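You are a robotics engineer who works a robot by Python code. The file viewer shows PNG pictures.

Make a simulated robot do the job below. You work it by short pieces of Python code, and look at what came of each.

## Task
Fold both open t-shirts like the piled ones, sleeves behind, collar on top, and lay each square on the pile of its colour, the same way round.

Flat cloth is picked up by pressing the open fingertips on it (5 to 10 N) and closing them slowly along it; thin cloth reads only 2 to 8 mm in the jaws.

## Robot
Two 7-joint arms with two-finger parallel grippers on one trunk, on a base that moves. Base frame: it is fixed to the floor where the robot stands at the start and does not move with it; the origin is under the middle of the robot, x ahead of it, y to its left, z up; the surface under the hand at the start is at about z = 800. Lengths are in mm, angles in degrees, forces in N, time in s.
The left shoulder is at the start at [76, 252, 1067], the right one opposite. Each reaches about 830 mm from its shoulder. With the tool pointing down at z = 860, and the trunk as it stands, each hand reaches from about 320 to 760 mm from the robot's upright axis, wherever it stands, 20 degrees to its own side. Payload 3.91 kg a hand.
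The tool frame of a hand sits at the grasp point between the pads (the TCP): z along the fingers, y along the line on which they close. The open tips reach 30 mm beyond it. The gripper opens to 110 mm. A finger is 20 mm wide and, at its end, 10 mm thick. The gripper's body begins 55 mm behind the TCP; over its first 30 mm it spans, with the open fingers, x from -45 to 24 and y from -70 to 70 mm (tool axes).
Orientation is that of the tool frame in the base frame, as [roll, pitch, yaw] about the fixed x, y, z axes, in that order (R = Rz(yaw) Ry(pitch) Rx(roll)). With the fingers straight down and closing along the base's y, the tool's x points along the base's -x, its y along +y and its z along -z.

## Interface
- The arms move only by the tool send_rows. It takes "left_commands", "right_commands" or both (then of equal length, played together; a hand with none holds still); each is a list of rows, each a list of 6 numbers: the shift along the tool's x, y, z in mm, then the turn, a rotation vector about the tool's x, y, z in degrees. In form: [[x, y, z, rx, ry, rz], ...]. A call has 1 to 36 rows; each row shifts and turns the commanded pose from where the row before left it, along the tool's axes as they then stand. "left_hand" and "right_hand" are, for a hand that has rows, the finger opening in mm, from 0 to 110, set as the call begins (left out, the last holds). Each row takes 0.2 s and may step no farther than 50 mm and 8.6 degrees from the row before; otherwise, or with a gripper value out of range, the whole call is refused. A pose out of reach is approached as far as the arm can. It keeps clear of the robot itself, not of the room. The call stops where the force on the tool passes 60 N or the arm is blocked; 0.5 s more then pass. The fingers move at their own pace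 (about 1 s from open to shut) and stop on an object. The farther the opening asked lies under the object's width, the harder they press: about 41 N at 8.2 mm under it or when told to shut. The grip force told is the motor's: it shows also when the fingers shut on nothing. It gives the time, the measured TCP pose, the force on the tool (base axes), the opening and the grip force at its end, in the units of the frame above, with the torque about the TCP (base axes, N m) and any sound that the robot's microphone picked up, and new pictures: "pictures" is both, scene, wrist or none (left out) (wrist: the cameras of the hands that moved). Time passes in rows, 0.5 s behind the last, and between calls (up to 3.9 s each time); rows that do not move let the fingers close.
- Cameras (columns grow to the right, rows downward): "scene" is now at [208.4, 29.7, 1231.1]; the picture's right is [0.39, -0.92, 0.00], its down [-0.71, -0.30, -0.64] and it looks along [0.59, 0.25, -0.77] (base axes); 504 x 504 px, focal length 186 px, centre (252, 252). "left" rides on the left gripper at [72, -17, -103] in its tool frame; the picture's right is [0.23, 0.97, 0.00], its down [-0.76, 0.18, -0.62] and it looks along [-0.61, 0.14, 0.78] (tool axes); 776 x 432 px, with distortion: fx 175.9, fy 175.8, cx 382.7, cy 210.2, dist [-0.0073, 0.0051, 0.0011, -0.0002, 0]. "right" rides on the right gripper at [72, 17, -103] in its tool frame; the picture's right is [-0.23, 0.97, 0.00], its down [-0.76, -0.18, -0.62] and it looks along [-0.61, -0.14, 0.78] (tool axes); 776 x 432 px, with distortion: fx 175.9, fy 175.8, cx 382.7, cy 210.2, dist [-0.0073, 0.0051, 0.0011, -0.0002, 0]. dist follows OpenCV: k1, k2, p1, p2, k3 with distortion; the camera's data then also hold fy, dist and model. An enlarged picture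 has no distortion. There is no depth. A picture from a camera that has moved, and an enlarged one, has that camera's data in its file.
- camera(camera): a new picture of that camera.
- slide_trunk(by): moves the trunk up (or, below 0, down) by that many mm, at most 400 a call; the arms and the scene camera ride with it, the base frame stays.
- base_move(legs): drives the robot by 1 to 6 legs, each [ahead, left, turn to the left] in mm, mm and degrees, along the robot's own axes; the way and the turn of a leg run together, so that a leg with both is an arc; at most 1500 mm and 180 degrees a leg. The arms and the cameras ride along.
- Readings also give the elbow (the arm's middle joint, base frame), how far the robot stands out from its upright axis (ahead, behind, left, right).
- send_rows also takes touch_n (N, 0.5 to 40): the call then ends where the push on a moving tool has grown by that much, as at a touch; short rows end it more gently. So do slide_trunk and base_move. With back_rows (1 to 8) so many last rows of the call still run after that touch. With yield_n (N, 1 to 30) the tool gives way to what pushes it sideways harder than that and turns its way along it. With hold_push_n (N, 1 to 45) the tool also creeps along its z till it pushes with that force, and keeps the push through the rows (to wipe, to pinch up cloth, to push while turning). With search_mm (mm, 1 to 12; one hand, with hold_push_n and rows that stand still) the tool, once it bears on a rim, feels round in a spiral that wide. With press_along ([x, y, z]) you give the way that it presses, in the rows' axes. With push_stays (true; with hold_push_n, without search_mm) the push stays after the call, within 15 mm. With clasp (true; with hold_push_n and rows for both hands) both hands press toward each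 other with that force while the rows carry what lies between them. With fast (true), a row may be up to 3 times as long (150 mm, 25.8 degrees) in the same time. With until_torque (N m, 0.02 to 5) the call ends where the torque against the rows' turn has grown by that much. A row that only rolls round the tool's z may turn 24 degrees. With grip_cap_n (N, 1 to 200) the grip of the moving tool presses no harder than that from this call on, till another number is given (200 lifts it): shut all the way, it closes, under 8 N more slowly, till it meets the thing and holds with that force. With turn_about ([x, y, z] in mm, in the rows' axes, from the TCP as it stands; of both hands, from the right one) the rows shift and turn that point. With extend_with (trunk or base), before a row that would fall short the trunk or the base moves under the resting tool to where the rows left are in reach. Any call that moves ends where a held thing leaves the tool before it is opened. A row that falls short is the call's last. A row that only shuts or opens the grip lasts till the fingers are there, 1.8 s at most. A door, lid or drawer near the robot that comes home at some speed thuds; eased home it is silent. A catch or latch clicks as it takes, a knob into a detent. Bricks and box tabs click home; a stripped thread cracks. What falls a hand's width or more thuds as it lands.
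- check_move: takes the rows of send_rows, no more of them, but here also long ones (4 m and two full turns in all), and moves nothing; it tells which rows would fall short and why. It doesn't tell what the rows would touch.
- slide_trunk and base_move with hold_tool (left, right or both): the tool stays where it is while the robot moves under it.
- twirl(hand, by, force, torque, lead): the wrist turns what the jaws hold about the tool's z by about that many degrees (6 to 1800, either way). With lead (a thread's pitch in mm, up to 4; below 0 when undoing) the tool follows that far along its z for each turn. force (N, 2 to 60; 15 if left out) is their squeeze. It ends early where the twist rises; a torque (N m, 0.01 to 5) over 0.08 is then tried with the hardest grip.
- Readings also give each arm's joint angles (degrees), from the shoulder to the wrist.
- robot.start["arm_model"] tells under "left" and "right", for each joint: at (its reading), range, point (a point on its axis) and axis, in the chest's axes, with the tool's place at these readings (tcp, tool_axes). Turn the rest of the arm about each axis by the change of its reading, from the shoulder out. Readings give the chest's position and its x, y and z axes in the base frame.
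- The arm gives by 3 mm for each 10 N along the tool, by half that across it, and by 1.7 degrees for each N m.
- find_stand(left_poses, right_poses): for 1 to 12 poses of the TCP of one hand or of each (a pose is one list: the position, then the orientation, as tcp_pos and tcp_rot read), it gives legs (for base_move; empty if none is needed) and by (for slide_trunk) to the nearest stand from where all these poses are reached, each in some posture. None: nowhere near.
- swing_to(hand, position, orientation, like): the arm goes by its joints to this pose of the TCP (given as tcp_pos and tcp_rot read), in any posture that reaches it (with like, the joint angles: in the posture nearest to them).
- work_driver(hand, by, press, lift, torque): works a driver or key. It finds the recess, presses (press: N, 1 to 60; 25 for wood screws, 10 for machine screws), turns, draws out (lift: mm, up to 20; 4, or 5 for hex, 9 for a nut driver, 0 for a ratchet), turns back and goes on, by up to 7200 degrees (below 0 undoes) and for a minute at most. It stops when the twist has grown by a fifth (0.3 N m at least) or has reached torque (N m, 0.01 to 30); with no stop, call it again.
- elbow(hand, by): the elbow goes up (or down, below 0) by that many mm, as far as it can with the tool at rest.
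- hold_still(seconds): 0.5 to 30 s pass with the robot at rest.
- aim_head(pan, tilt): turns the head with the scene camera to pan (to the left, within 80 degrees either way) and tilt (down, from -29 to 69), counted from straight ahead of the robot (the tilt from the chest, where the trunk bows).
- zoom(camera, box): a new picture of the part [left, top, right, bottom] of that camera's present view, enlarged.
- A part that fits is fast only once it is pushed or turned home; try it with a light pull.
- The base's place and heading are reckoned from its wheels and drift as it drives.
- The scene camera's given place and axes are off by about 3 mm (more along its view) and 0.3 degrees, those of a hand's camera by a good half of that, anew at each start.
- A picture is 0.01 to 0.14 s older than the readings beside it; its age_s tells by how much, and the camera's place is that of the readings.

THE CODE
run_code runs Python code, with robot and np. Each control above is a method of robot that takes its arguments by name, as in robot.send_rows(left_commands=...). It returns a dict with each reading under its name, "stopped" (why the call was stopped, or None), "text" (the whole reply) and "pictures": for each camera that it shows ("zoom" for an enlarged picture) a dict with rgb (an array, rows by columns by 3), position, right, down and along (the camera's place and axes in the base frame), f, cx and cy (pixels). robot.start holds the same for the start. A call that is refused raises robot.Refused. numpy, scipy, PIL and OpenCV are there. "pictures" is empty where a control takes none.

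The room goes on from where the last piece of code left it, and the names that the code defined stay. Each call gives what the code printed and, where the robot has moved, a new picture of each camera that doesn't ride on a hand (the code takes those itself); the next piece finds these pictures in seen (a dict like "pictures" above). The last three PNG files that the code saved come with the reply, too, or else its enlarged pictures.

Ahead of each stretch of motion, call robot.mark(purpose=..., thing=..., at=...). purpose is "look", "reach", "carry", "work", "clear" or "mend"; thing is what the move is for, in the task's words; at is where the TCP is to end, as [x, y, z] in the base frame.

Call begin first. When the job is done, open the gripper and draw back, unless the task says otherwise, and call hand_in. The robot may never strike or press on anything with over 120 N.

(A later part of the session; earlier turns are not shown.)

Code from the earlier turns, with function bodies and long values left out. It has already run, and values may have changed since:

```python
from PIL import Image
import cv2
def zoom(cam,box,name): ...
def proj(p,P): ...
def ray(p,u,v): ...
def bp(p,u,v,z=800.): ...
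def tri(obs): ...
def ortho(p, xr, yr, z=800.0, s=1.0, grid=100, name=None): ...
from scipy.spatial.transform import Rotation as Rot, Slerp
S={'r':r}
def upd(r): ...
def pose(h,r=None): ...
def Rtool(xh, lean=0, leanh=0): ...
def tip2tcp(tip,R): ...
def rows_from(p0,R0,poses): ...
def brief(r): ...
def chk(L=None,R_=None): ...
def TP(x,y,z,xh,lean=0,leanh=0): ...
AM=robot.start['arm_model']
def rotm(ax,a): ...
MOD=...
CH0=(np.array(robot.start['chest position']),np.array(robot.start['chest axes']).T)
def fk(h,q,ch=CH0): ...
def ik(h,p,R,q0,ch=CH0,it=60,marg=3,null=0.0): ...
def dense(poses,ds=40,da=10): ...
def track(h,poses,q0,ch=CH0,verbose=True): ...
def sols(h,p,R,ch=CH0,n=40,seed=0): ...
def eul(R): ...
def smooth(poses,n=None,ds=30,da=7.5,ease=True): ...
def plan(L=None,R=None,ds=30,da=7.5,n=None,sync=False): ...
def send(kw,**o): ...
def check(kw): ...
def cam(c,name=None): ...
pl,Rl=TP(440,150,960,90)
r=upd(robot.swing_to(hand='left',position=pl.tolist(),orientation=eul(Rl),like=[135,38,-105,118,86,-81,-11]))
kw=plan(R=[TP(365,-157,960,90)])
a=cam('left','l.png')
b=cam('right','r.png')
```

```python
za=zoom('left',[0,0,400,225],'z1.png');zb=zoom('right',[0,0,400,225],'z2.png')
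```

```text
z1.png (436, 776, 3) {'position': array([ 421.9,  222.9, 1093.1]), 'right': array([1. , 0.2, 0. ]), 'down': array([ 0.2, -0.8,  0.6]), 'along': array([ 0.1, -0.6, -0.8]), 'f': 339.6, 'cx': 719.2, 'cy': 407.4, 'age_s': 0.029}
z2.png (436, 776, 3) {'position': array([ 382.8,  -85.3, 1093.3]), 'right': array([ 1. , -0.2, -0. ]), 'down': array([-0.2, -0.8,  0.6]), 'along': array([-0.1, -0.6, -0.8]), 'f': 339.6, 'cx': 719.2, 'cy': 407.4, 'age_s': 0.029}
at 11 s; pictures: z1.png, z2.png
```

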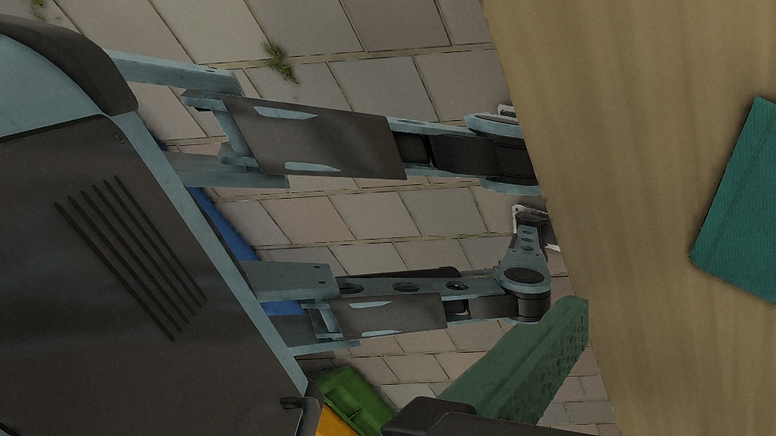

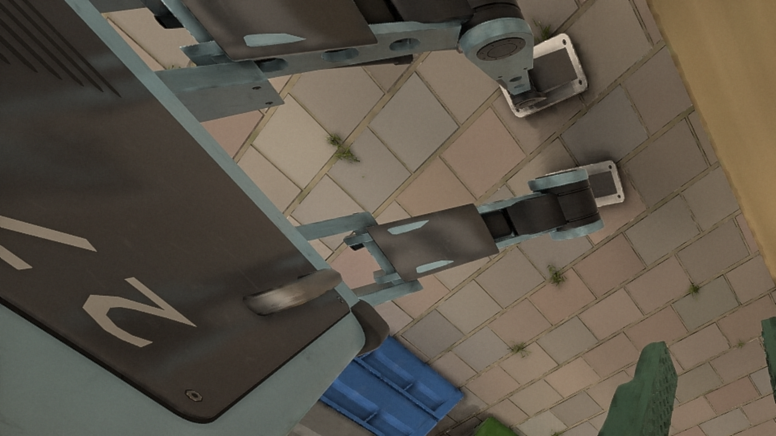

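```python
np.set_printoptions(precision=2,suppress=True,linewidth=150)
print('R knee inner hub',tri([(za,524,276),(zb,557,177)]))
print('R thigh plate corner',tri([(za,440,294),(zb,474,205)]))
print('R thigh plate corner',tri([(za,447,328),(zb,498,252)]))
print('L thigh plate corner',tri([(za,407,179),(zb,375,42)]))
print('vent end',tri([(za,207,300),(zb,120,96)]))
print('vent end2',tri([(za,174,340),(zb,35,73)]))
print('hook',tri([(a,160,208),(zb,255,302)]))
print('screw',tri([(a,130,293),(b,107,204)]))
print('foot',bp(zb,585,85,10),bp(zb,622,200,10))
print('edge',[bp(zb,648,0,800),bp(zb,776,280,800),bp(za,482,0,800),bp(za,622,435,800)])
for z in (750,800,850): print(z,'chest low edge',bp(zb,150,68,z),bp(zb,330,268,z),bp(za,140,112,z),bp(za,300,372,z))
```

```text
R knee inner hub (array([100.6 , -74.11, 408.39]), [array([1.7, 0.4]), array([-1.9,  0.3])])
R thigh plate corner (array([ 23.18, -79.28, 539.03]), [array([1.2, 0.1]), array([-1.3,  0.2])])
R thigh plate corner (array([  18.24, -142.17,  539.32]), [array([0.7, 0.1]), array([-0.8,  0.2])])
L thigh plate corner (array([ 24.69,  83.38, 543.59]), [array([0.8, 0.2]), array([-1.,  0.])])
vent end (array([ 25.39,  18.64, 810.88]), [array([ 1.2, -0. ]), array([-1.8,  0.1])])
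vent end2 (array([ 57.82,  16.  , 862.97]), [array([ 6.4, -0.7]), array([-10.1,  -0.3])])
hook (array([ 15.27, -99.82, 820.14]), [array([-13.7,   4.1]), array([ 28.6, -10.8])])
screw (array([ 110.36, -122.45,  960.56]), [array([-0.3,  0.2]), array([ 0.4, -0.1])])
foot [97.12 77.5  10.  ] [  88.29 -156.58   10.  ]
edge [array([356.51, -17.34, 800.  ]), array([ 407.04, -189.07,  800.  ]), array([278.32, 250.9 , 800.  ]), array([373.35, -71.65, 800.  ])]
750 chest low edge [ -9.65  46.52 750.  ] [-11.74 -95.97 750.  ] [-10.65 136.36 750.  ] [ -14.04 -104.75  750.  ]
800 chest low edge [ 47.5   27.32 800.  ] [ 45.72 -94.41 800.  ] [ 52.38 148.97 800.  ] [ 49.49 -57.   800.  ]
850 chest low edge [104.66   8.12 850.  ] [103.18 -92.86 850.  ] [115.42 161.58 850.  ] [113.02  -9.25 850.  ]
at 11 s; pictures: none, as the robot has not moved
```

```python
def leg_to(x,y,hd):
    bx,by,bh=S['r']['robot x, y, heading'];th=np.radians(hd-bh)
    c,s=np.cos(np.radians(bh)),np.sin(np.radians(bh))
    d=np.array([[c,s],[-s,c]])@np.array([x-bx,y-by])
    V=np.eye(2) if abs(th)<1e-4 else np.array([[np.sin(th),-(1-np.cos(th))],[1-np.cos(th),np.sin(th)]])/th
    u=np.linalg.solve(V,d);return [float(u[0]),float(u[1]),float(hd-bh)]
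class Fr:
    """shirt frame: origin o, n across (heading hd), a = left of n"""
    def __init__(s,o,hd): s.o=np.array(o,float);s.hd=hd;t=np.radians(hd);s.n=np.array([np.cos(t),np.sin(t)]);s.a=np.array([-np.sin(t),np.cos(t)])
    def w(s,n,a,z=None):
        p=s.o+n*s.n+a*s.a; return p if z is None else np.r_[p,z]
    def l(s,p): d=np.asarray(p)[:2]-s.o; return np.array([d@s.n,d@s.a])
    def P(s,n,a,z,xh,lean=0,leanh=0): return TP(*s.w(n,a,z),xh+s.hd,lean,leanh+s.hd)
def orthoF(ps,F,nr,ar,z=802.,s=0.7,grid=50,name=None):
    ns=np.arange(nr[1],nr[0],-s);as_=np.arange(ar[1],ar[0],-s);N,A=np.meshgrid(ns,as_,indexing='ij')
    P=np.stack([F.o[0]+N*F.n[0]+A*F.a[0],F.o[1]+N*F.n[1]+A*F.a[1],np.full_like(N,z)],-1)
    im=np.zeros(N.shape+(3,),np.uint8)
    for p in (ps if isinstance(ps,list) else [ps]):
        uv=np.nan_to_num(proj(p,P),nan=-9).astype(np.float32);H,W=p['rgb'].shape[:2]
        ok=(uv[...,0]>1)&(uv[...,0]<W-1)&(uv[...,1]>1)&(uv[...,1]<H-1)
        im[ok]=cv2.remap(np.ascontiguousarray(p['rgb']),uv[...,0]-0.5,uv[...,1]-0.5,cv2.INTER_CUBIC)[ok]
    if grid:
        o=im.copy();T=[]
        for x in range(int(np.ceil(nr[0]/grid)*grid),int(nr[1]),grid):
            r_=int(round((nr[1]-x)/s));cv2.line(o,(0,r_),(im.shape[1],r_),(255,255,255),1);T.append((str(x),(2,r_-2)))
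        for y in range(int(np.ceil(ar[0]/grid)*grid),int(ar[1]),grid):
            c=int(round((ar[1]-y)/s));cv2.line(o,(c,0),(c,im.shape[0]),(255,255,255),1);T.append((str(y),(c+2,12)))
        im=cv2.addWeighted(o,0.25,im,0.75,0)
        for t,xy in T: cv2.putText(im,t,xy,0,0.4,(255,255,0),1)
    if name: Image.fromarray(im).save(name)
    return im
def zq(camn,box): return robot.zoom(camera=camn,box=[float(v) for v in box])['pictures']['zoom']
def tiles(F,nr,ar,z=802.,camn='scene',k=2):
    p=cam(camn);H,W=p['rgb'].shape[:2]
    uv=proj(p,[F.w(n,a_,z) for n in np.linspace(*nr,5) for a_ in np.linspace(*ar,5)])
    lo=np.clip(np.nanmin(uv,0)-2,0,[W,H]);hi=np.clip(np.nanmax(uv,0)+2,0,[W,H]);out=[p]
    for i in range(k):
        for j in range(k):
            d=(hi-lo)/k;b0=np.maximum(lo+d*[i,j]-2,0);b1=np.minimum(lo+d*[i+1,j+1]+2,[W,H])
            out.append(zq(camn,[*b0,*b1]))
    return out
FT=Fr((694.5,124),19.5)
st=FT.w(-575,272);lg=leg_to(*st,19.5);print(st,lg)
robot.mark(purpose='reach',thing='teal t-shirt, near hem corner and sleeve',at=FT.w(-135,428,990).tolist())
r=upd(robot.base_move(legs=[lg]));brief(r)
r=upd(robot.aim_head(pan=0,tilt=55))
orthoF(tiles(FT,(-300,300),(-50,500)),FT,(-300,300),(-50,500),name='o1.png')
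orthoF(tiles(FT,(-300,300),(200,520),camn='left'),FT,(-300,300),(-50,520),name='o2.png')
orthoF(tiles(FT,(-300,300),(-50,250),camn='right'),FT,(-300,300),(-50,520),name='o3.png');
```

```text
[ 61.69 188.46] [94.55094967994658, 174.03613001795063, 19.3]
t 13.0 stopped: None
  left [429.2, 472.7, 990.2] [179.9, 0.0, 109.4] F [0.2, -0.4, -0.2] w 109.9 gf 0.1 q [137.9, 39.5, -88.4, 115.3, 106.1, -95.2, -13.3]
  right [460.5, 158.2, 989.8] [-179.9, 0.0, 109.4] F [-0.2, 0.1, -0.1] w 40.2 gf 0.0 q [150.4, 43.7, -97.7, 130.2, -66.5, 86.3, -5.5]
  base [62.7, 182.5, 19.2] chest [120.1, 204.6, 1077.4] trunk [-330.0, 184.0] out [510.0, 310.0, 500.0, 530.0]
at 14 s; pictures: scene, o1.png, o2.png, o3.png
```

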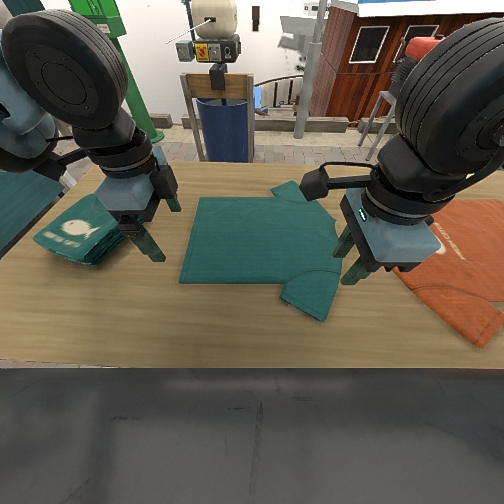

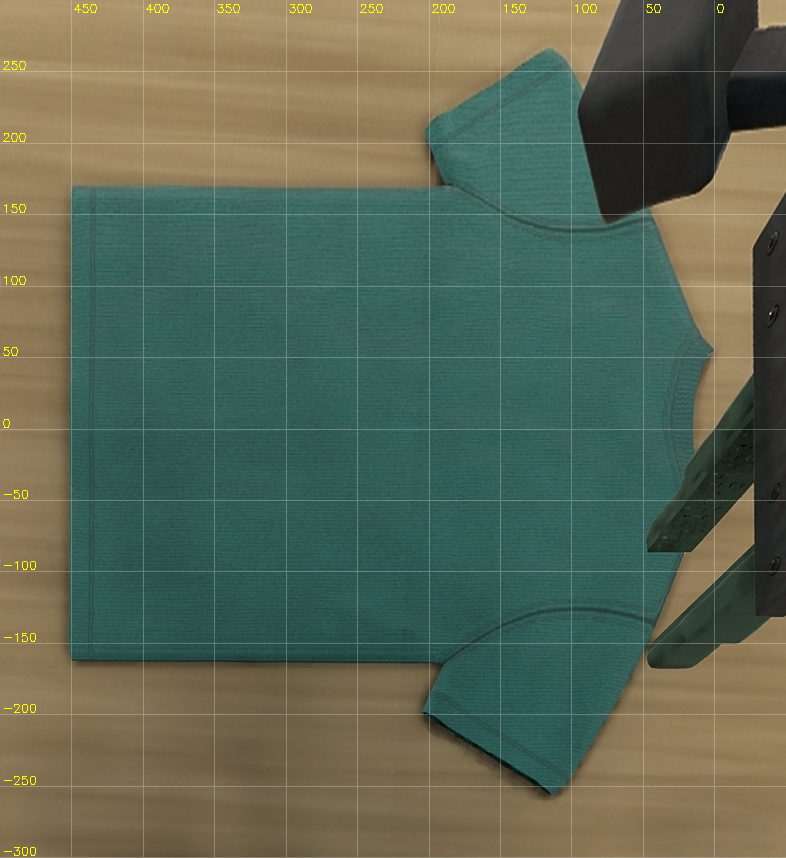

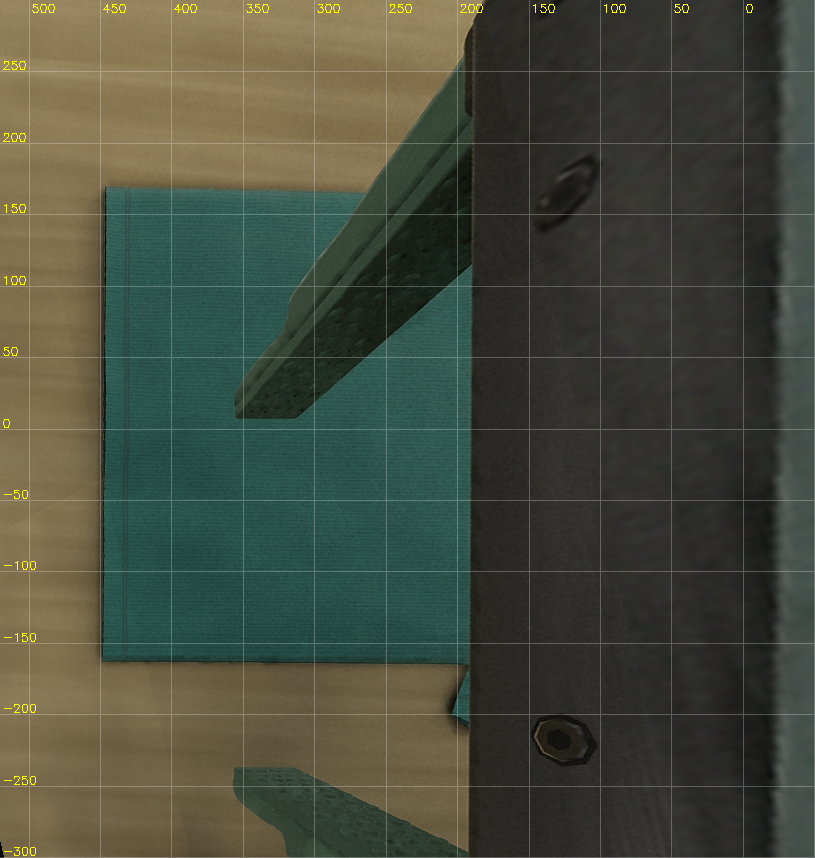

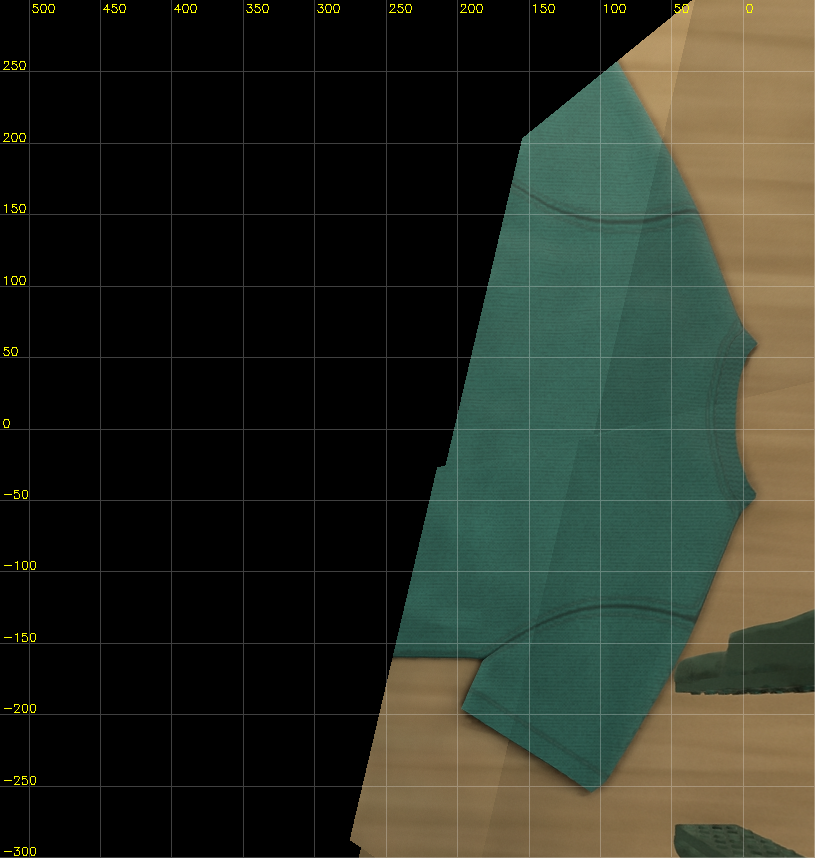

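```python
brief(S['r'])
gL=FT.P(-145,412,817,180,-30,0); gR=FT.P(-215,112,812,90)
up=lambda P,dz:(P[0]+[0,0,dz],P[1])
robot.mark(purpose='reach',thing='teal t-shirt, near hem corner and sleeve',at=gL[0].tolist())
kw=plan(L=[up(gL,30),gL],R=[up(gR,30),gR])
if check(kw):
    send(kw,left_hand=45,right_hand=40)
    a=cam('left','l.png');b=cam('right','r.png')
```

```text
t 14.3 stopped: None
  left [429.1, 474.1, 989.8] [179.9, 0.0, 109.4] F [-0.4, -0.3, -0.4] w 109.9 gf 0.1 q [137.9, 39.5, -88.4, 115.3, 106.1, -95.2, -13.3]
  right [461.0, 159.6, 989.7] [-179.9, 0.0, 109.4] F [0.0, -0.2, -0.1] w 40.2 gf 0.1 q [150.4, 43.7, -97.7, 130.2, -66.5, 86.3, -5.5]
  base [62.8, 183.0, 19.2] chest [120.7, 205.9, 1077.4] trunk [-330.0, 184.0] out [510.0, 310.0, 500.0, 520.0]
16 rows: every row is in reach
t 17.9 stopped: None
  left [406.7, 457.8, 843.1] [179.9, 30.0, -160.5] F [-0.5, -0.3, 0.0] w 45.1 gf 0.0 q [121.3, 40.5, -102.2, 141.1, 50.2, -89.3, 103.6]
  right [454.4, 157.0, 842.2] [-179.8, 0.0, 109.4] F [-0.1, 0.2, -0.3] w 40.2 gf 0.0 q [135.9, 41.9, -111.3, 135.5, -91.2, 74.3, 1.8]
  base [62.8, 183.0, 19.2] chest [121.1, 206.0, 1073.8] trunk [-330.0, 184.0] out [440.0, 310.0, 510.0, 520.0]
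   ["left joints allow a turn about the tool's z of: [310.0, -100.0]", "right joints allow a turn about the tool's z of: [170.0, -170.0]"]
at 18 s; pictures: scene, l.png, r.png
```

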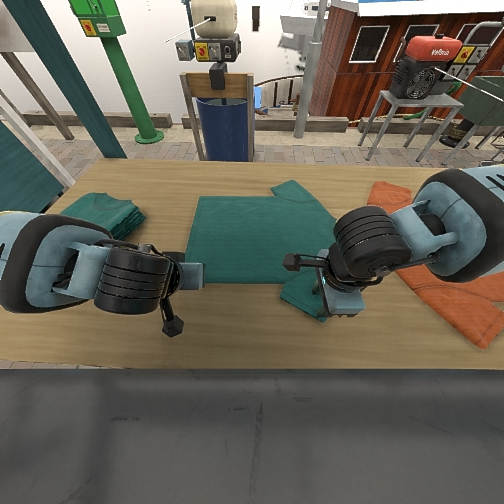

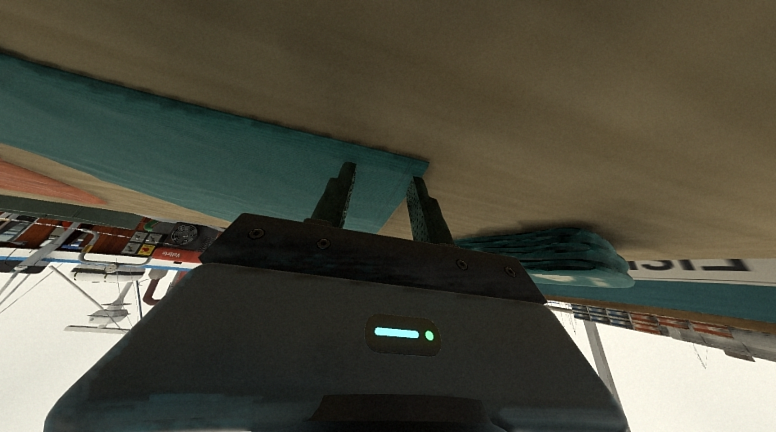

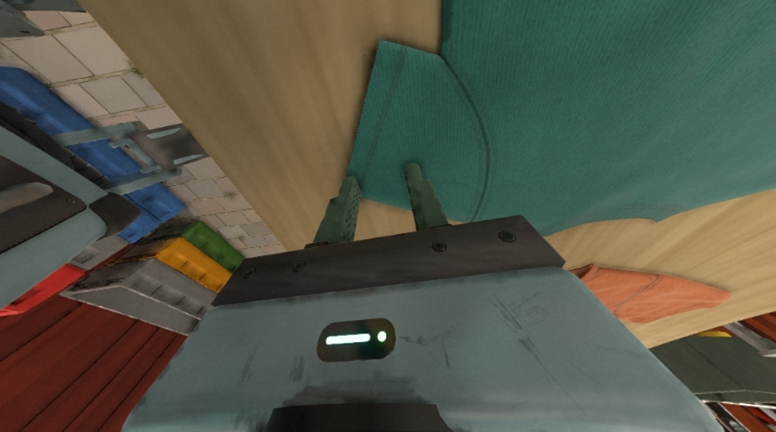

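```python
for z in (798,802,806): print(z,FT.l(bp(a,431,161,z)),FT.l(bp(b,381,40,z)),FT.l(bp(b,440,54,z)))
def tipof(h):
    p,R=pose(h);return p+R.apply([0,0,30])
for h in('left','right'): print(h,FT.l(tipof(h)),tipof(h)[2])
za=zoom('left',[300,110,480,230],'z1.png');zb=zoom('right',[290,120,470,240],'z2.png')
```

```text
798 [-163.15  447.31] [-196.04  197.87] [-161.42  183.25]
802 [-167.76  445.12] [-196.09  197.48] [-162.4   183.25]
806 [-172.37  442.93] [-196.14  197.09] [-163.39  183.26]
left [-144.87  410.78] 817.1192774574204
right [-215.42  111.25] 812.2001827702663
z1.png (436, 776, 3) {'position': array([303.3, 403.4, 895.5]), 'right': array([-0.51,  0.85, -0.11]), 'down': array([0.27, 0.28, 0.92]), 'along': array([ 0.82,  0.44, -0.37]), 'f': 636.0, 'cx': 361.3, 'cy': 364.3, 'age_s': 0.048}
z2.png (436, 776, 3) {'position': array([446.8, 230.8, 945.5]), 'right': array([ 0.99,  0.11, -0.  ]), 'down': array([ 0.09, -0.78,  0.62]), 'along': array([ 0.07, -0.62, -0.78]), 'f': 636.9, 'cx': 397.7, 'cy': 328.1, 'age_s': 0.049}
at 18 s; pictures: z1.png, z2.png
```

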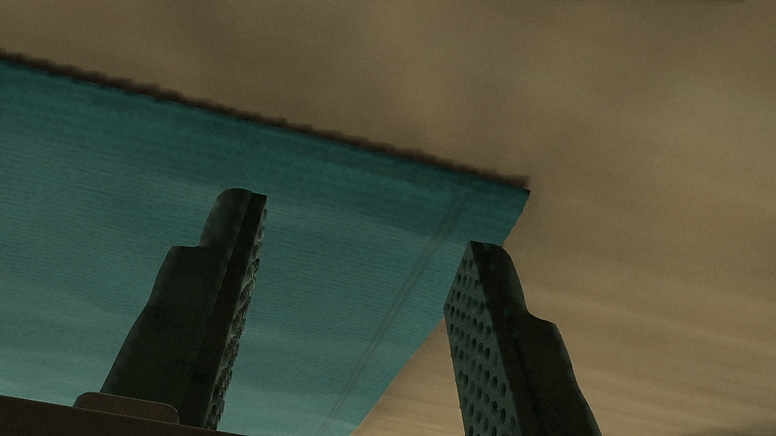

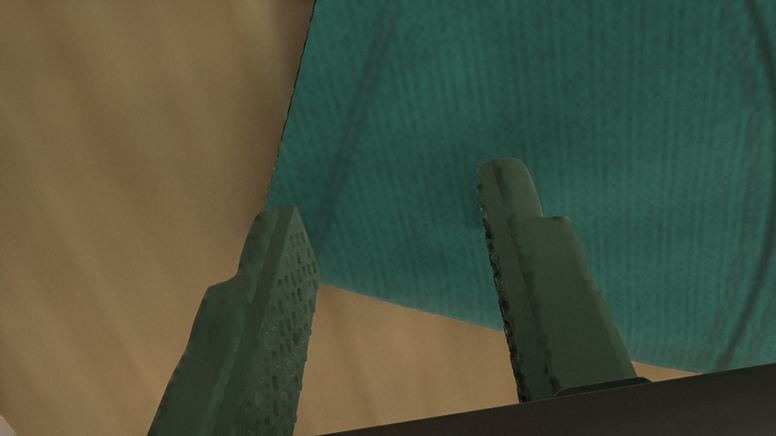

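```python
def shift_rows(h,d,n,m=0,pre=0):
    p,R=pose(h);v=R.inv().apply(np.asarray(d,float))/n
    return [[0]*6]*pre+[[float(v[0]),float(v[1]),float(v[2]),0,0,0]]*n+[[0]*6]*m
def vec(F,n=0,a=0,z=0): return np.r_[n*F.n+a*F.a,z]
r=upd(robot.send_rows(left_commands=shift_rows('left',vec(FT,-7,0,-5),2,6),right_commands=shift_rows('right',vec(FT,0,0,-5),2,6),hold_push_n=7));brief(r)
for h in('left','right'): print(h,FT.l(tipof(h)),tipof(h)[2])
za=zoom('left',[300,110,480,230],'z1.png');zb=zoom('right',[290,120,470,240],'z2.png')
```

```text
t 19.7 stopped: None
  left [404.0, 456.9, 831.2] [179.8, 30.2, -160.6] F [-1.6, -0.3, 7.2] w 45.1 gf 0.1 q [119.5, 40.3, -103.3, 141.0, 47.6, -89.3, 104.1]
  right [454.3, 157.5, 831.4] [-179.9, 0.0, 109.4] F [0.9, -1.2, 6.0] w 40.2 gf 0.1 q [134.4, 41.6, -112.1, 135.1, -93.2, 73.8, 2.2]
  base [62.8, 183.0, 19.2] chest [120.6, 205.7, 1074.0] trunk [-330.0, 184.0] out [440.0, 310.0, 510.0, 520.0]
   ["left joints allow a turn about the tool's z of: [310.0, -100.0]", "right joints allow a turn about the tool's z of: [170.0, -170.0]"]
left [-147.62  410.85] 805.2719139051246
right [-215.29  111.76] 801.4000456926013
z1.png (436, 776, 3) {'position': array([300.4, 402.5, 883.6]), 'right': array([-0.51,  0.85, -0.11]), 'down': array([0.27, 0.28, 0.92]), 'along': array([ 0.82,  0.44, -0.37]), 'f': 636.0, 'cx': 361.3, 'cy': 364.3, 'age_s': 0.049}
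z2.png (436, 776, 3) {'position': array([446.6, 231.1, 935.1]), 'right': array([ 0.99,  0.11, -0.  ]), 'down': array([ 0.09, -0.78,  0.62]), 'along': array([ 0.07, -0.62, -0.78]), 'f': 636.9, 'cx': 397.7, 'cy': 328.1, 'age_s': 0.049}
at 20 s; pictures: scene, z1.png, z2.png
```

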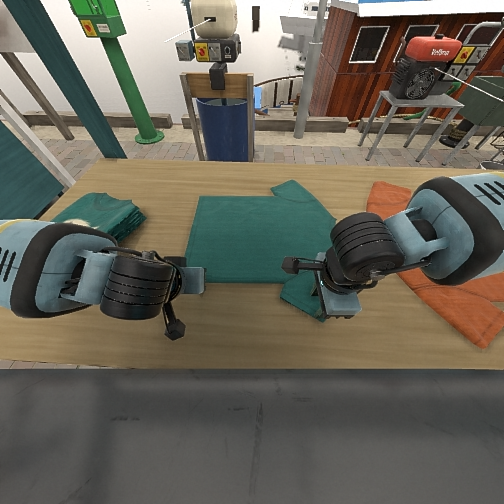

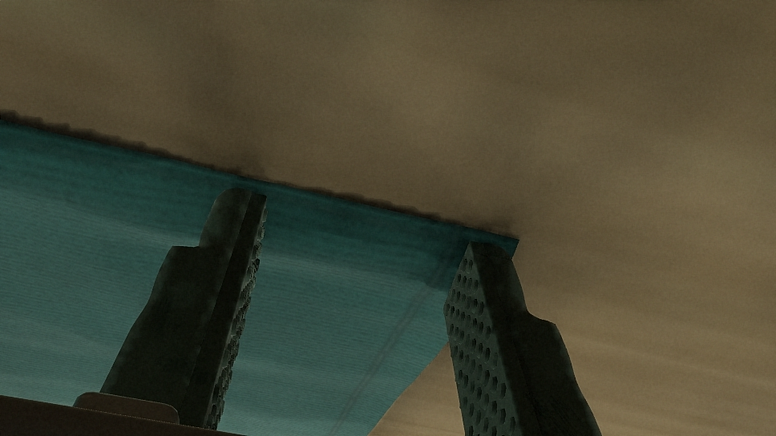

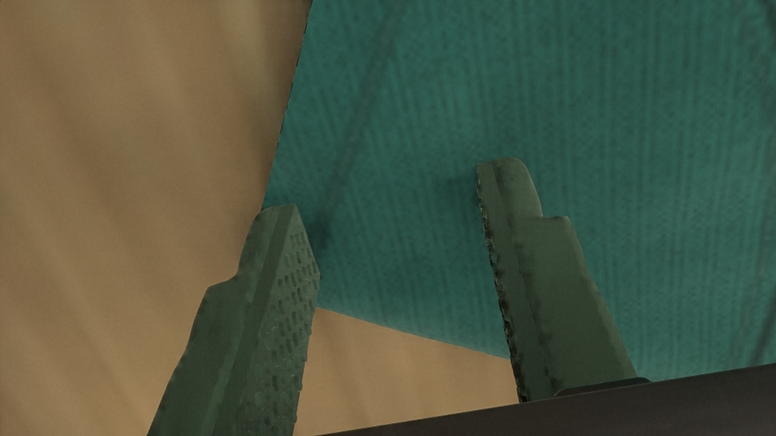

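```python
robot.mark(purpose='work',thing='teal t-shirt, pinch near hem corner and sleeve',at=FT.w(-147,392,831).tolist())
r=upd(robot.send_rows(left_commands=shift_rows('left',vec(FT,0,-18,0),5,3),right_commands=shift_rows('right',vec(FT,16,0,0),5,3),left_hand=0,right_hand=0,grip_cap_n=30,hold_push_n=7));brief(r)
for h in('left','right'): print(h,FT.l(tipof(h)),tipof(h)[2])
za=zoom('left',[260,80,520,240],'z1.png');zb=zoom('right',[250,80,510,240],'z2.png')
```

```text
t 22.0 stopped: None
  left [410.6, 440.4, 831.2] [-180.0, 30.5, -160.4] F [-0.7, 0.2, 9.5] w 3.5 gf 25.5 q [118.7, 36.5, -102.3, 139.5, 47.7, -90.9, 105.9]
  right [468.1, 162.4, 831.4] [180.0, 0.1, 109.8] F [-1.6, 0.0, 5.6] w 3.5 gf 24.5 q [134.1, 41.4, -111.6, 132.3, -92.5, 74.0, -0.8]
  base [62.8, 183.0, 19.2] chest [120.4, 205.8, 1074.0] trunk [-330.0, 184.0] out [440.0, 310.0, 490.0, 520.0]
   ["left joints allow a turn about the tool's z of: [310.0, -100.0]", "right joints allow a turn about the tool's z of: [170.0, -170.0]"]
left [-146.77  393.05] 805.3511251867543
right [-200.6   111.72] 801.4000456926013
z1.png (436, 776, 3) {'position': array([307. , 385.8, 882.8]), 'right': array([-0.51,  0.85, -0.12]), 'down': array([0.26, 0.28, 0.92]), 'along': array([ 0.82,  0.44, -0.37]), 'f': 477.3, 'cx': 367.9, 'cy': 355.1, 'age_s': 0.05}
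z2.png (436, 776, 3) {'position': array([460. , 236.1, 935.1]), 'right': array([ 0.99,  0.12, -0.  ]), 'down': array([ 0.09, -0.78,  0.62]), 'along': array([ 0.07, -0.62, -0.78]), 'f': 477.1, 'cx': 395.0, 'cy': 355.2, 'age_s': 0.05}
at 22 s; pictures: scene, z1.png, z2.png
```

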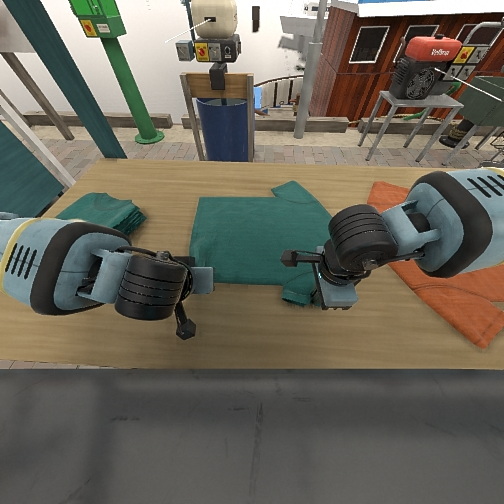

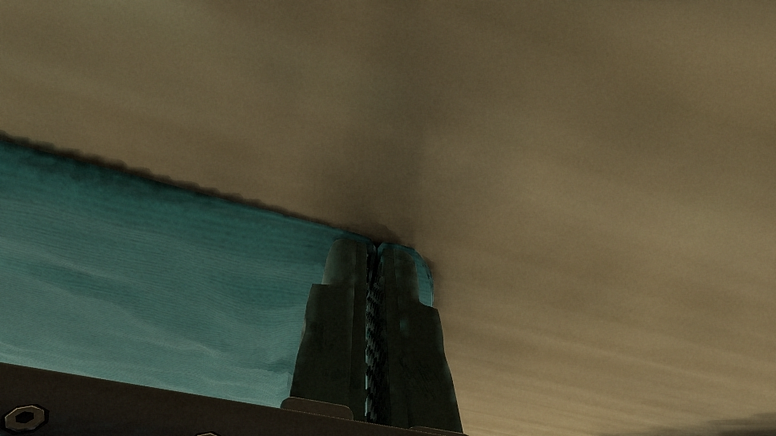

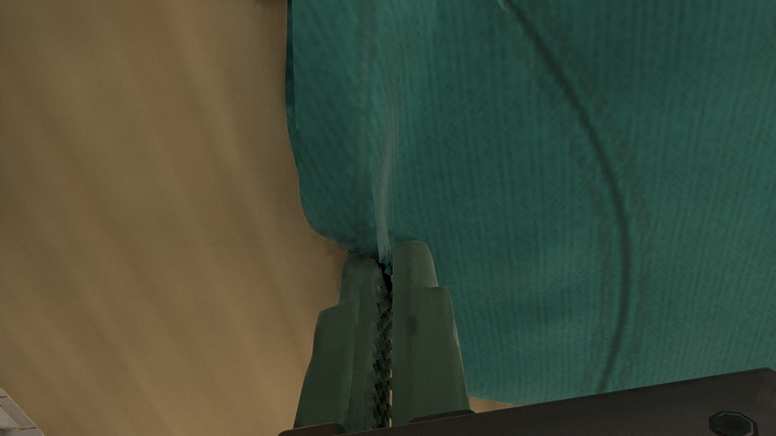

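```python
def arcp(F,n0,z0,n1,z1,H,a0,a1,xh,l0,l1,t0=0,t1=1,k=12,leanh=0):
    out=[]
    for t in np.linspace(t0,t1,k+1)[1:]:
        c=(1-np.cos(np.pi*t))/2
        out.append(F.P(n0+(n1-n0)*c,a0+(a1-a0)*c,z0+(z1-z0)*t+H*np.sin(np.pi*t),xh,l0+(l1-l0)*t,leanh))
    return out
AL=lambda t0,t1:arcp(FT,-147,805,-72,822,30,393,393,180,-30,30,t0,t1)
AR=lambda t0,t1:arcp(FT,-200,801,3,818,82,112,112,90,0,15,t0,t1)
check(plan(L=AL(0,1),R=AR(0,1),ds=18,da=5))
robot.mark(purpose='work',thing='teal t-shirt, fold near side and sleeve onto the back',at=AR(0,1)[-1][0].tolist())
kw=plan(L=AL(0,.6),R=AR(0,.6),ds=18,da=5)
if check(kw):
    send(kw)
    a=cam('left','l.png');b=cam('right','r.png');zoom('scene',[150,160,370,330],'z1.png')
```

```text
19 rows: every row is in reach
13 rows: every row is in reach
t 25.0 stopped: None
  left [474.7, 463.0, 869.8] [180.0, -6.4, -160.7] F [-0.3, -0.2, 0.2] w 3.1 gf 25.0 q [121.9, 32.5, -91.5, 103.8, 95.7, -90.6, 71.1]
  right [600.3, 207.5, 916.7] [-171.3, 0.0, 109.1] F [-0.5, -0.2, -0.1] w 3.5 gf 25.0 q [136.7, 33.0, -104.1, 95.4, -70.6, 87.4, -30.2]
  base [62.8, 183.0, 19.2] chest [120.3, 206.0, 1078.2] trunk [-330.0, 184.0] out [600.0, 310.0, 470.0, 480.0]
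   ["left joints allow a turn about the tool's z of: [240.0, -100.0]", "right joints allow a turn about the tool's z of: [220.0, -140.0]"]
z1.png (504, 504, 3) {'position': array([ 262.1,  255.9, 1225.1]), 'right': array([ 0.33, -0.94,  0.  ]), 'down': array([-0.77, -0.27, -0.57]), 'along': array([ 0.54,  0.19, -0.82]), 'f': 426.1, 'cx': 233.7, 'cy': 268.0, 'age_s': 0.038}
at 25 s; pictures: scene, l.png, r.png, z1.png
```

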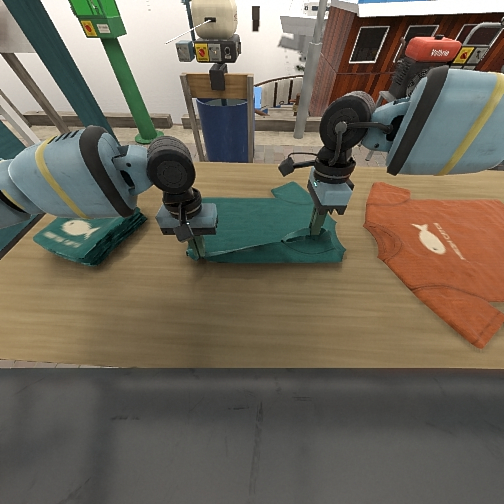

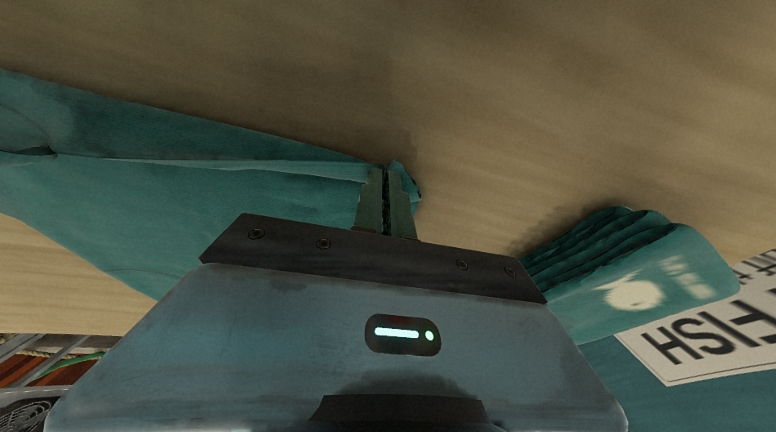

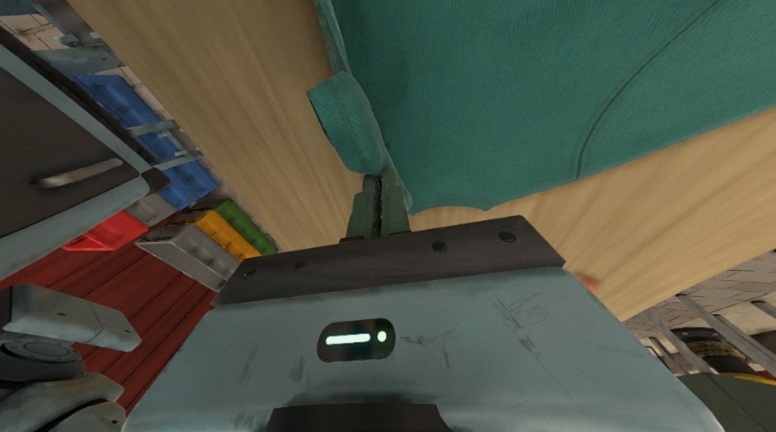

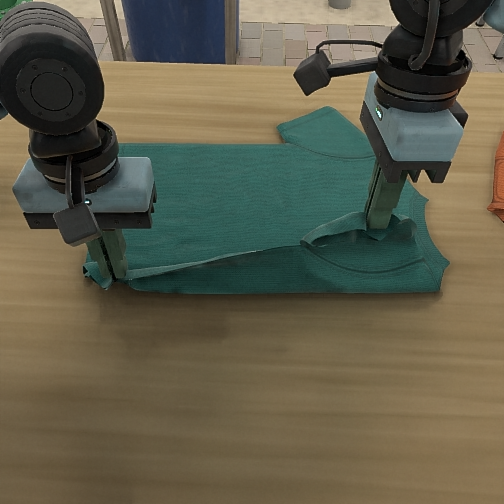

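```python
kw=plan(L=AL(.6,1),R=AR(.6,1),ds=16,da=5)
if check(kw):
    send(kw)
    a=cam('left','l.png');b=cam('right','r.png')
    orthoF(tiles(FT,(-200,300),(-50,500)),FT,(-200,300),(-50,500),s=0.55,name='o1.png')
```

```text
9 rows: every row is in reach
t 27.8 stopped: None
  left [509.8, 475.6, 847.9] [-179.7, -30.1, -160.7] F [-0.3, -0.4, 0.3] w 3.1 gf 25.7 q [116.4, 21.3, -90.7, 72.1, 109.9, -104.4, 53.2]
  right [666.4, 233.6, 846.6] [-164.9, -0.1, 109.4] F [-0.3, -0.1, 0.2] w 3.5 gf 25.3 q [126.0, 21.5, -104.8, 67.4, -70.7, 90.1, -46.5]
  base [62.8, 183.0, 19.2] chest [120.3, 206.0, 1078.2] trunk [-330.0, 184.0] out [690.0, 310.0, 410.0, 420.0]
   ["left joints allow a turn about the tool's z of: [220.0, -140.0]", "right joints allow a turn about the tool's z of: [230.0, -120.0]"]
at 28 s; pictures: scene, l.png, r.png, o1.png
```

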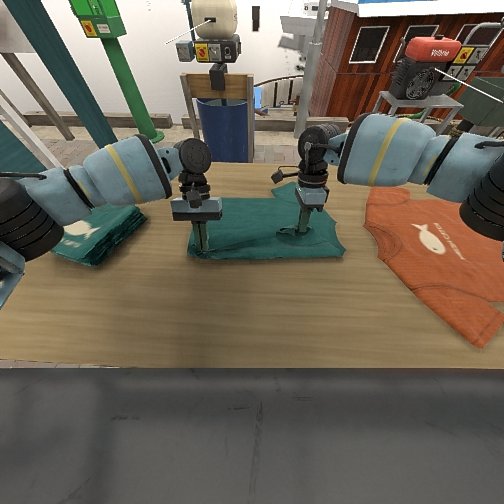

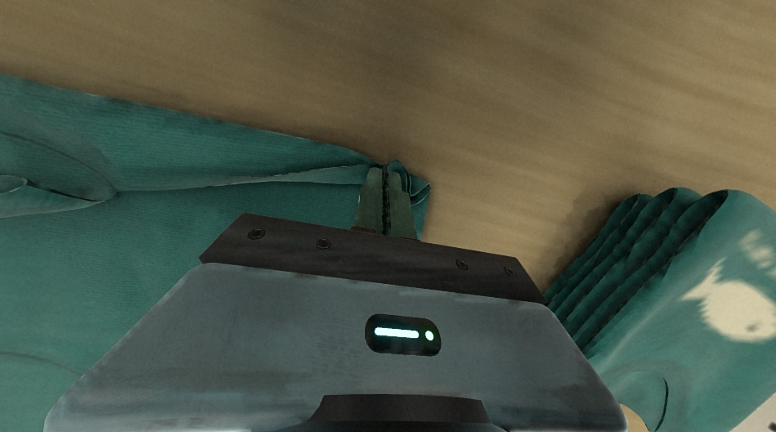

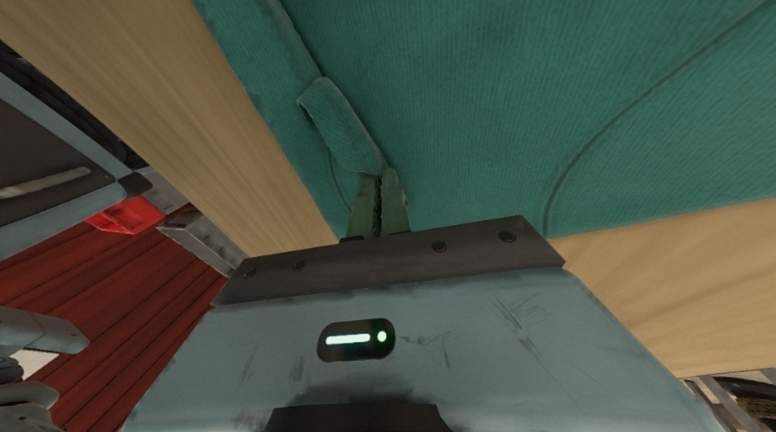

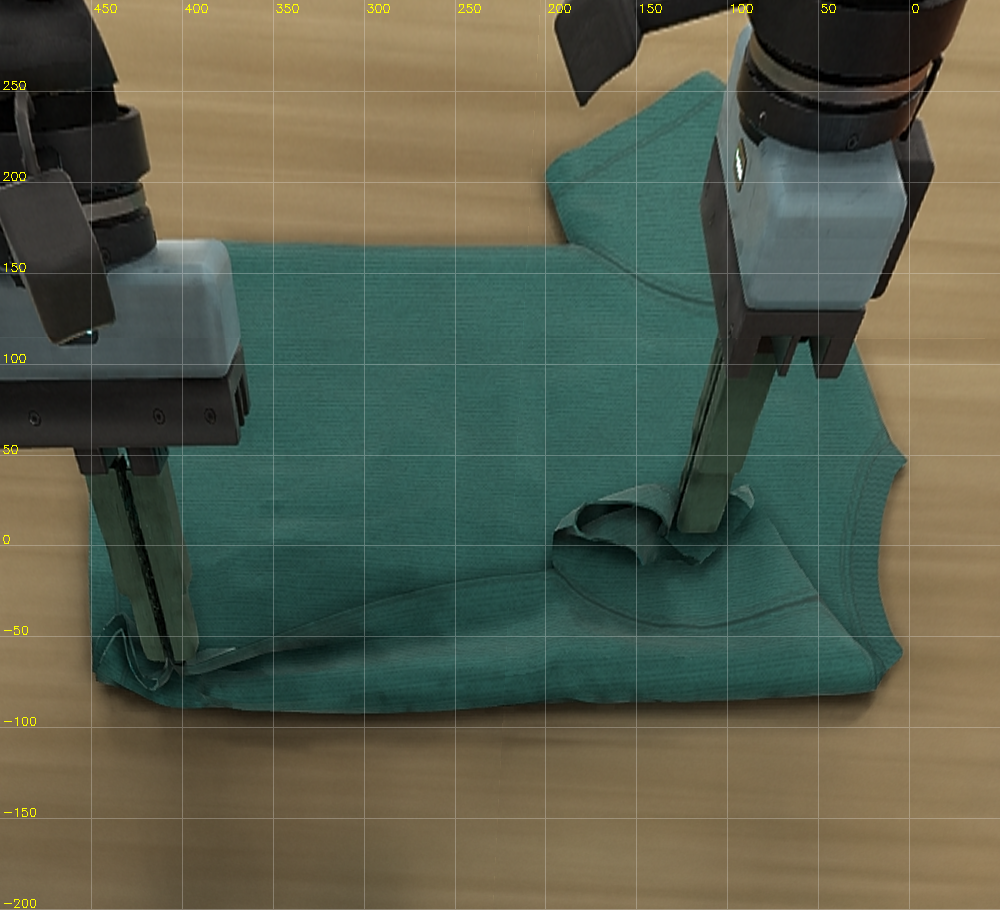

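```python
kw=plan(L=[FT.P(-72,396,817,180,32)],R=[FT.P(-18,112,812,90,20)],n=4)
send(kw)
orthoF(tiles(FT,(-200,300),(-50,500)),FT,(-200,300),(-50,500),s=0.55,name='o1.png')
robot.mark(purpose='clear',thing='teal t-shirt, near side',at=FT.w(-50,405,880).tolist())
r=upd(robot.send_rows(left_commands=shift_rows('left',vec(FT,0,14,2),3,1),right_commands=shift_rows('right',vec(FT,6,0,6),3,1),left_hand=45,right_hand=40));brief(r)
orthoF(tiles(FT,(-200,300),(-50,500)),FT,(-200,300),(-50,500),s=0.55,name='o2.png')
za=zoom('left',[260,80,520,240],'z1.png')
```

```text
t 29.0 stopped: None
  left [509.1, 478.6, 843.0] [-180.0, -31.8, -160.6] F [-0.1, -0.6, 1.1] w 3.1 gf 25.0 q [115.8, 20.7, -90.9, 70.2, 110.3, -105.6, 52.0]
  right [649.8, 227.1, 840.5] [-159.7, -0.2, 109.7] F [-0.3, 0.3, 0.0] w 3.5 gf 25.0 q [124.7, 21.6, -104.6, 67.4, -68.0, 93.1, -46.7]
  base [62.8, 183.0, 19.2] chest [120.3, 205.9, 1078.2] trunk [-330.0, 184.0] out [690.0, 310.0, 410.0, 420.0]
   ["left joints allow a turn about the tool's z of: [220.0, -140.0]", "right joints allow a turn about the tool's z of: [230.0, -120.0]"]
t 30.0 stopped: None
  left [504.4, 492.0, 844.6] [-180.0, -31.8, -160.6] F [-0.4, -0.3, -0.1] w 45.5 gf 0.0 q [116.9, 22.7, -92.1, 71.5, 111.2, -105.4, 51.2]
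  right [656.3, 229.2, 846.3] [-159.6, -0.2, 109.7] F [-0.1, 0.1, -0.3] w 40.6 gf 0.1 q [126.3, 20.5, -106.3, 65.3, -66.1, 93.2, -48.2]
  base [62.8, 183.0, 19.2] chest [120.9, 205.8, 1076.7] trunk [-330.0, 184.0] out [700.0, 310.0, 420.0, 420.0]
   ["left joints allow a turn about the tool's z of: [220.0, -140.0]", "right joints allow a turn about the tool's z of: [230.0, -120.0]"]
z1.png (436, 776, 3) {'position': array([502.5, 473.4, 970.1]), 'right': array([-0.51,  0.85,  0.12]), 'down': array([0.86, 0.49, 0.13]), 'along': array([ 0.05,  0.17, -0.98]), 'f': 477.3, 'cx': 367.9, 'cy': 355.1, 'age_s': 0.052}
at 30 s; pictures: scene, o1.png, o2.png, z1.png
```

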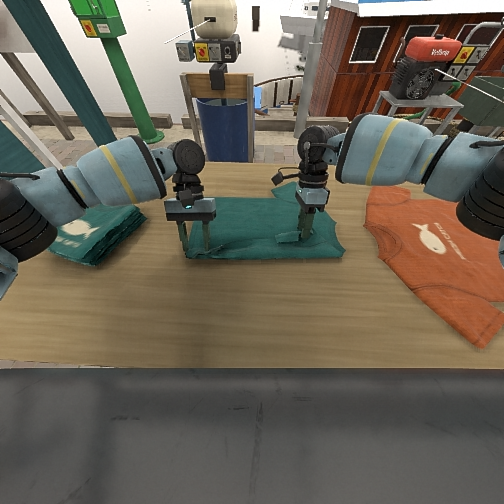

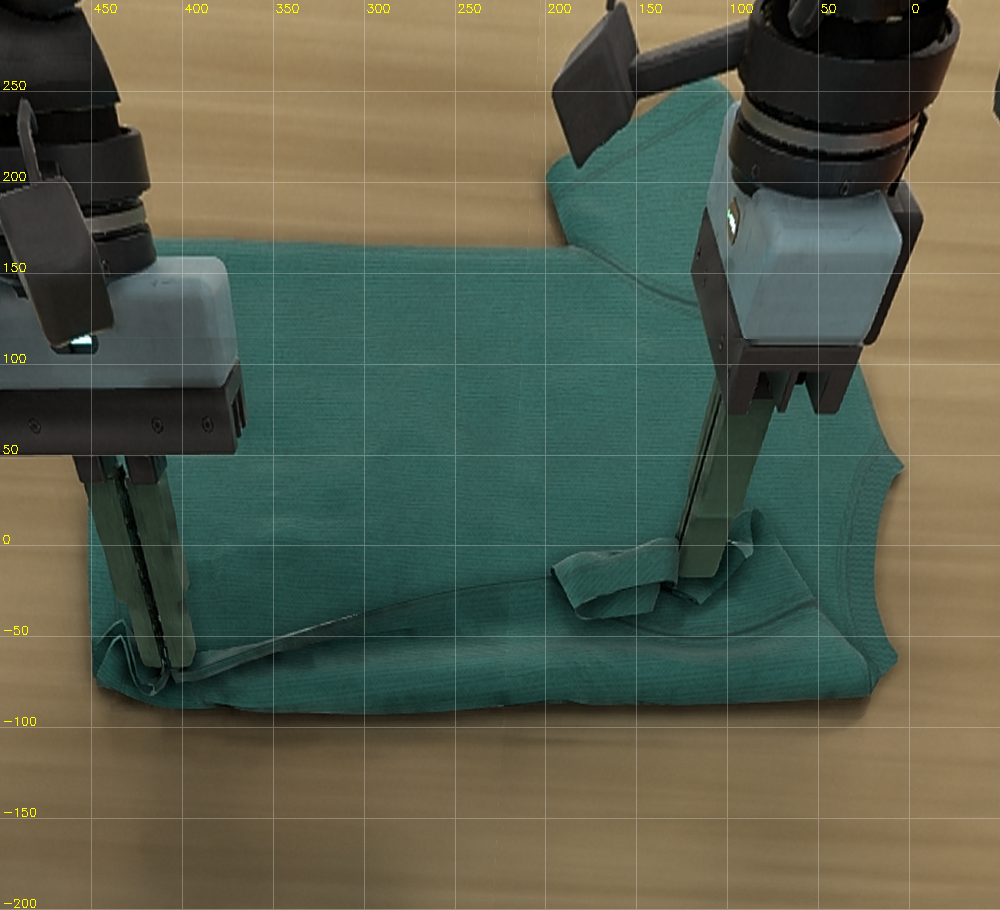

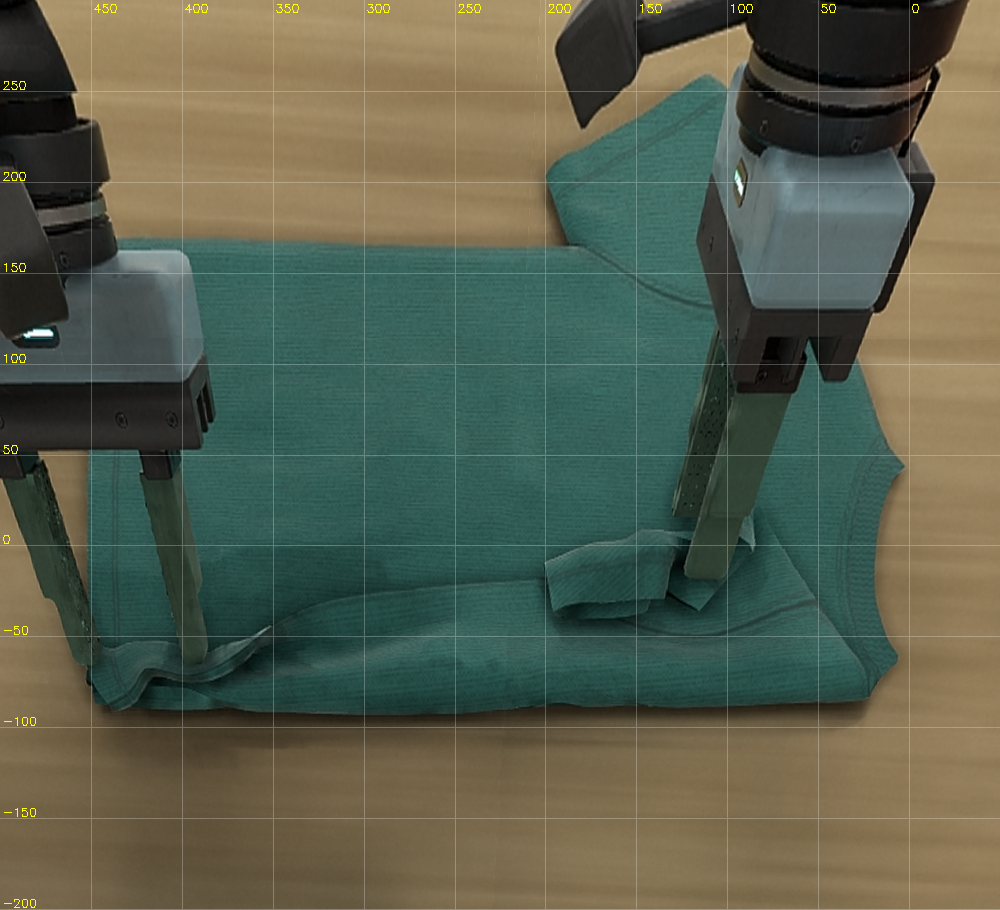

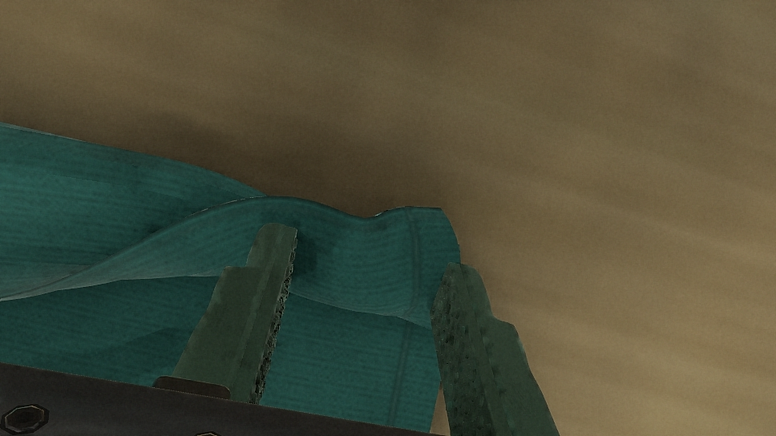

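```python
robot.mark(purpose='clear',thing='teal t-shirt, near side',at=FT.w(55,412,915).tolist())
kw=plan(L=[FT.P(-30,412,830,180,22),FT.P(55,412,885,180,0)],R=[FT.P(15,112,845,90,12),FT.P(100,118,885,90,0)],ds=22,da=6)
if check(kw):
    send(kw)
    orthoF(tiles(FT,(-200,300),(-50,500)),FT,(-200,300),(-50,500),s=0.55,name='o1.png')
    a=cam('left','l.png');b=cam('right','r.png')
```

```text
9 rows: every row is in reach
t 32.3 stopped: None
  left [608.9, 531.1, 914.6] [-180.0, -0.5, -160.4] F [-0.5, -0.2, 0.1] w 45.5 gf 0.0 q [126.0, 21.4, -90.4, 67.7, 93.4, -92.8, 46.5]
  right [748.0, 268.5, 915.2] [179.7, 0.2, 109.7] F [-0.4, 0.2, -0.1] w 40.6 gf 0.1 q [131.4, 13.6, -104.3, 50.3, -75.6, 86.7, -55.1]
  base [62.8, 182.9, 19.2] chest [120.4, 205.8, 1078.1] trunk [-330.0, 184.0] out [730.0, 310.0, 410.0, 380.0]
   ["left joints allow a turn about the tool's z of: [210.0, -120.0]", "right joints allow a turn about the tool's z of: [230.0, -110.0]"]
at 32 s; pictures: scene, o1.png, l.png, r.png
```

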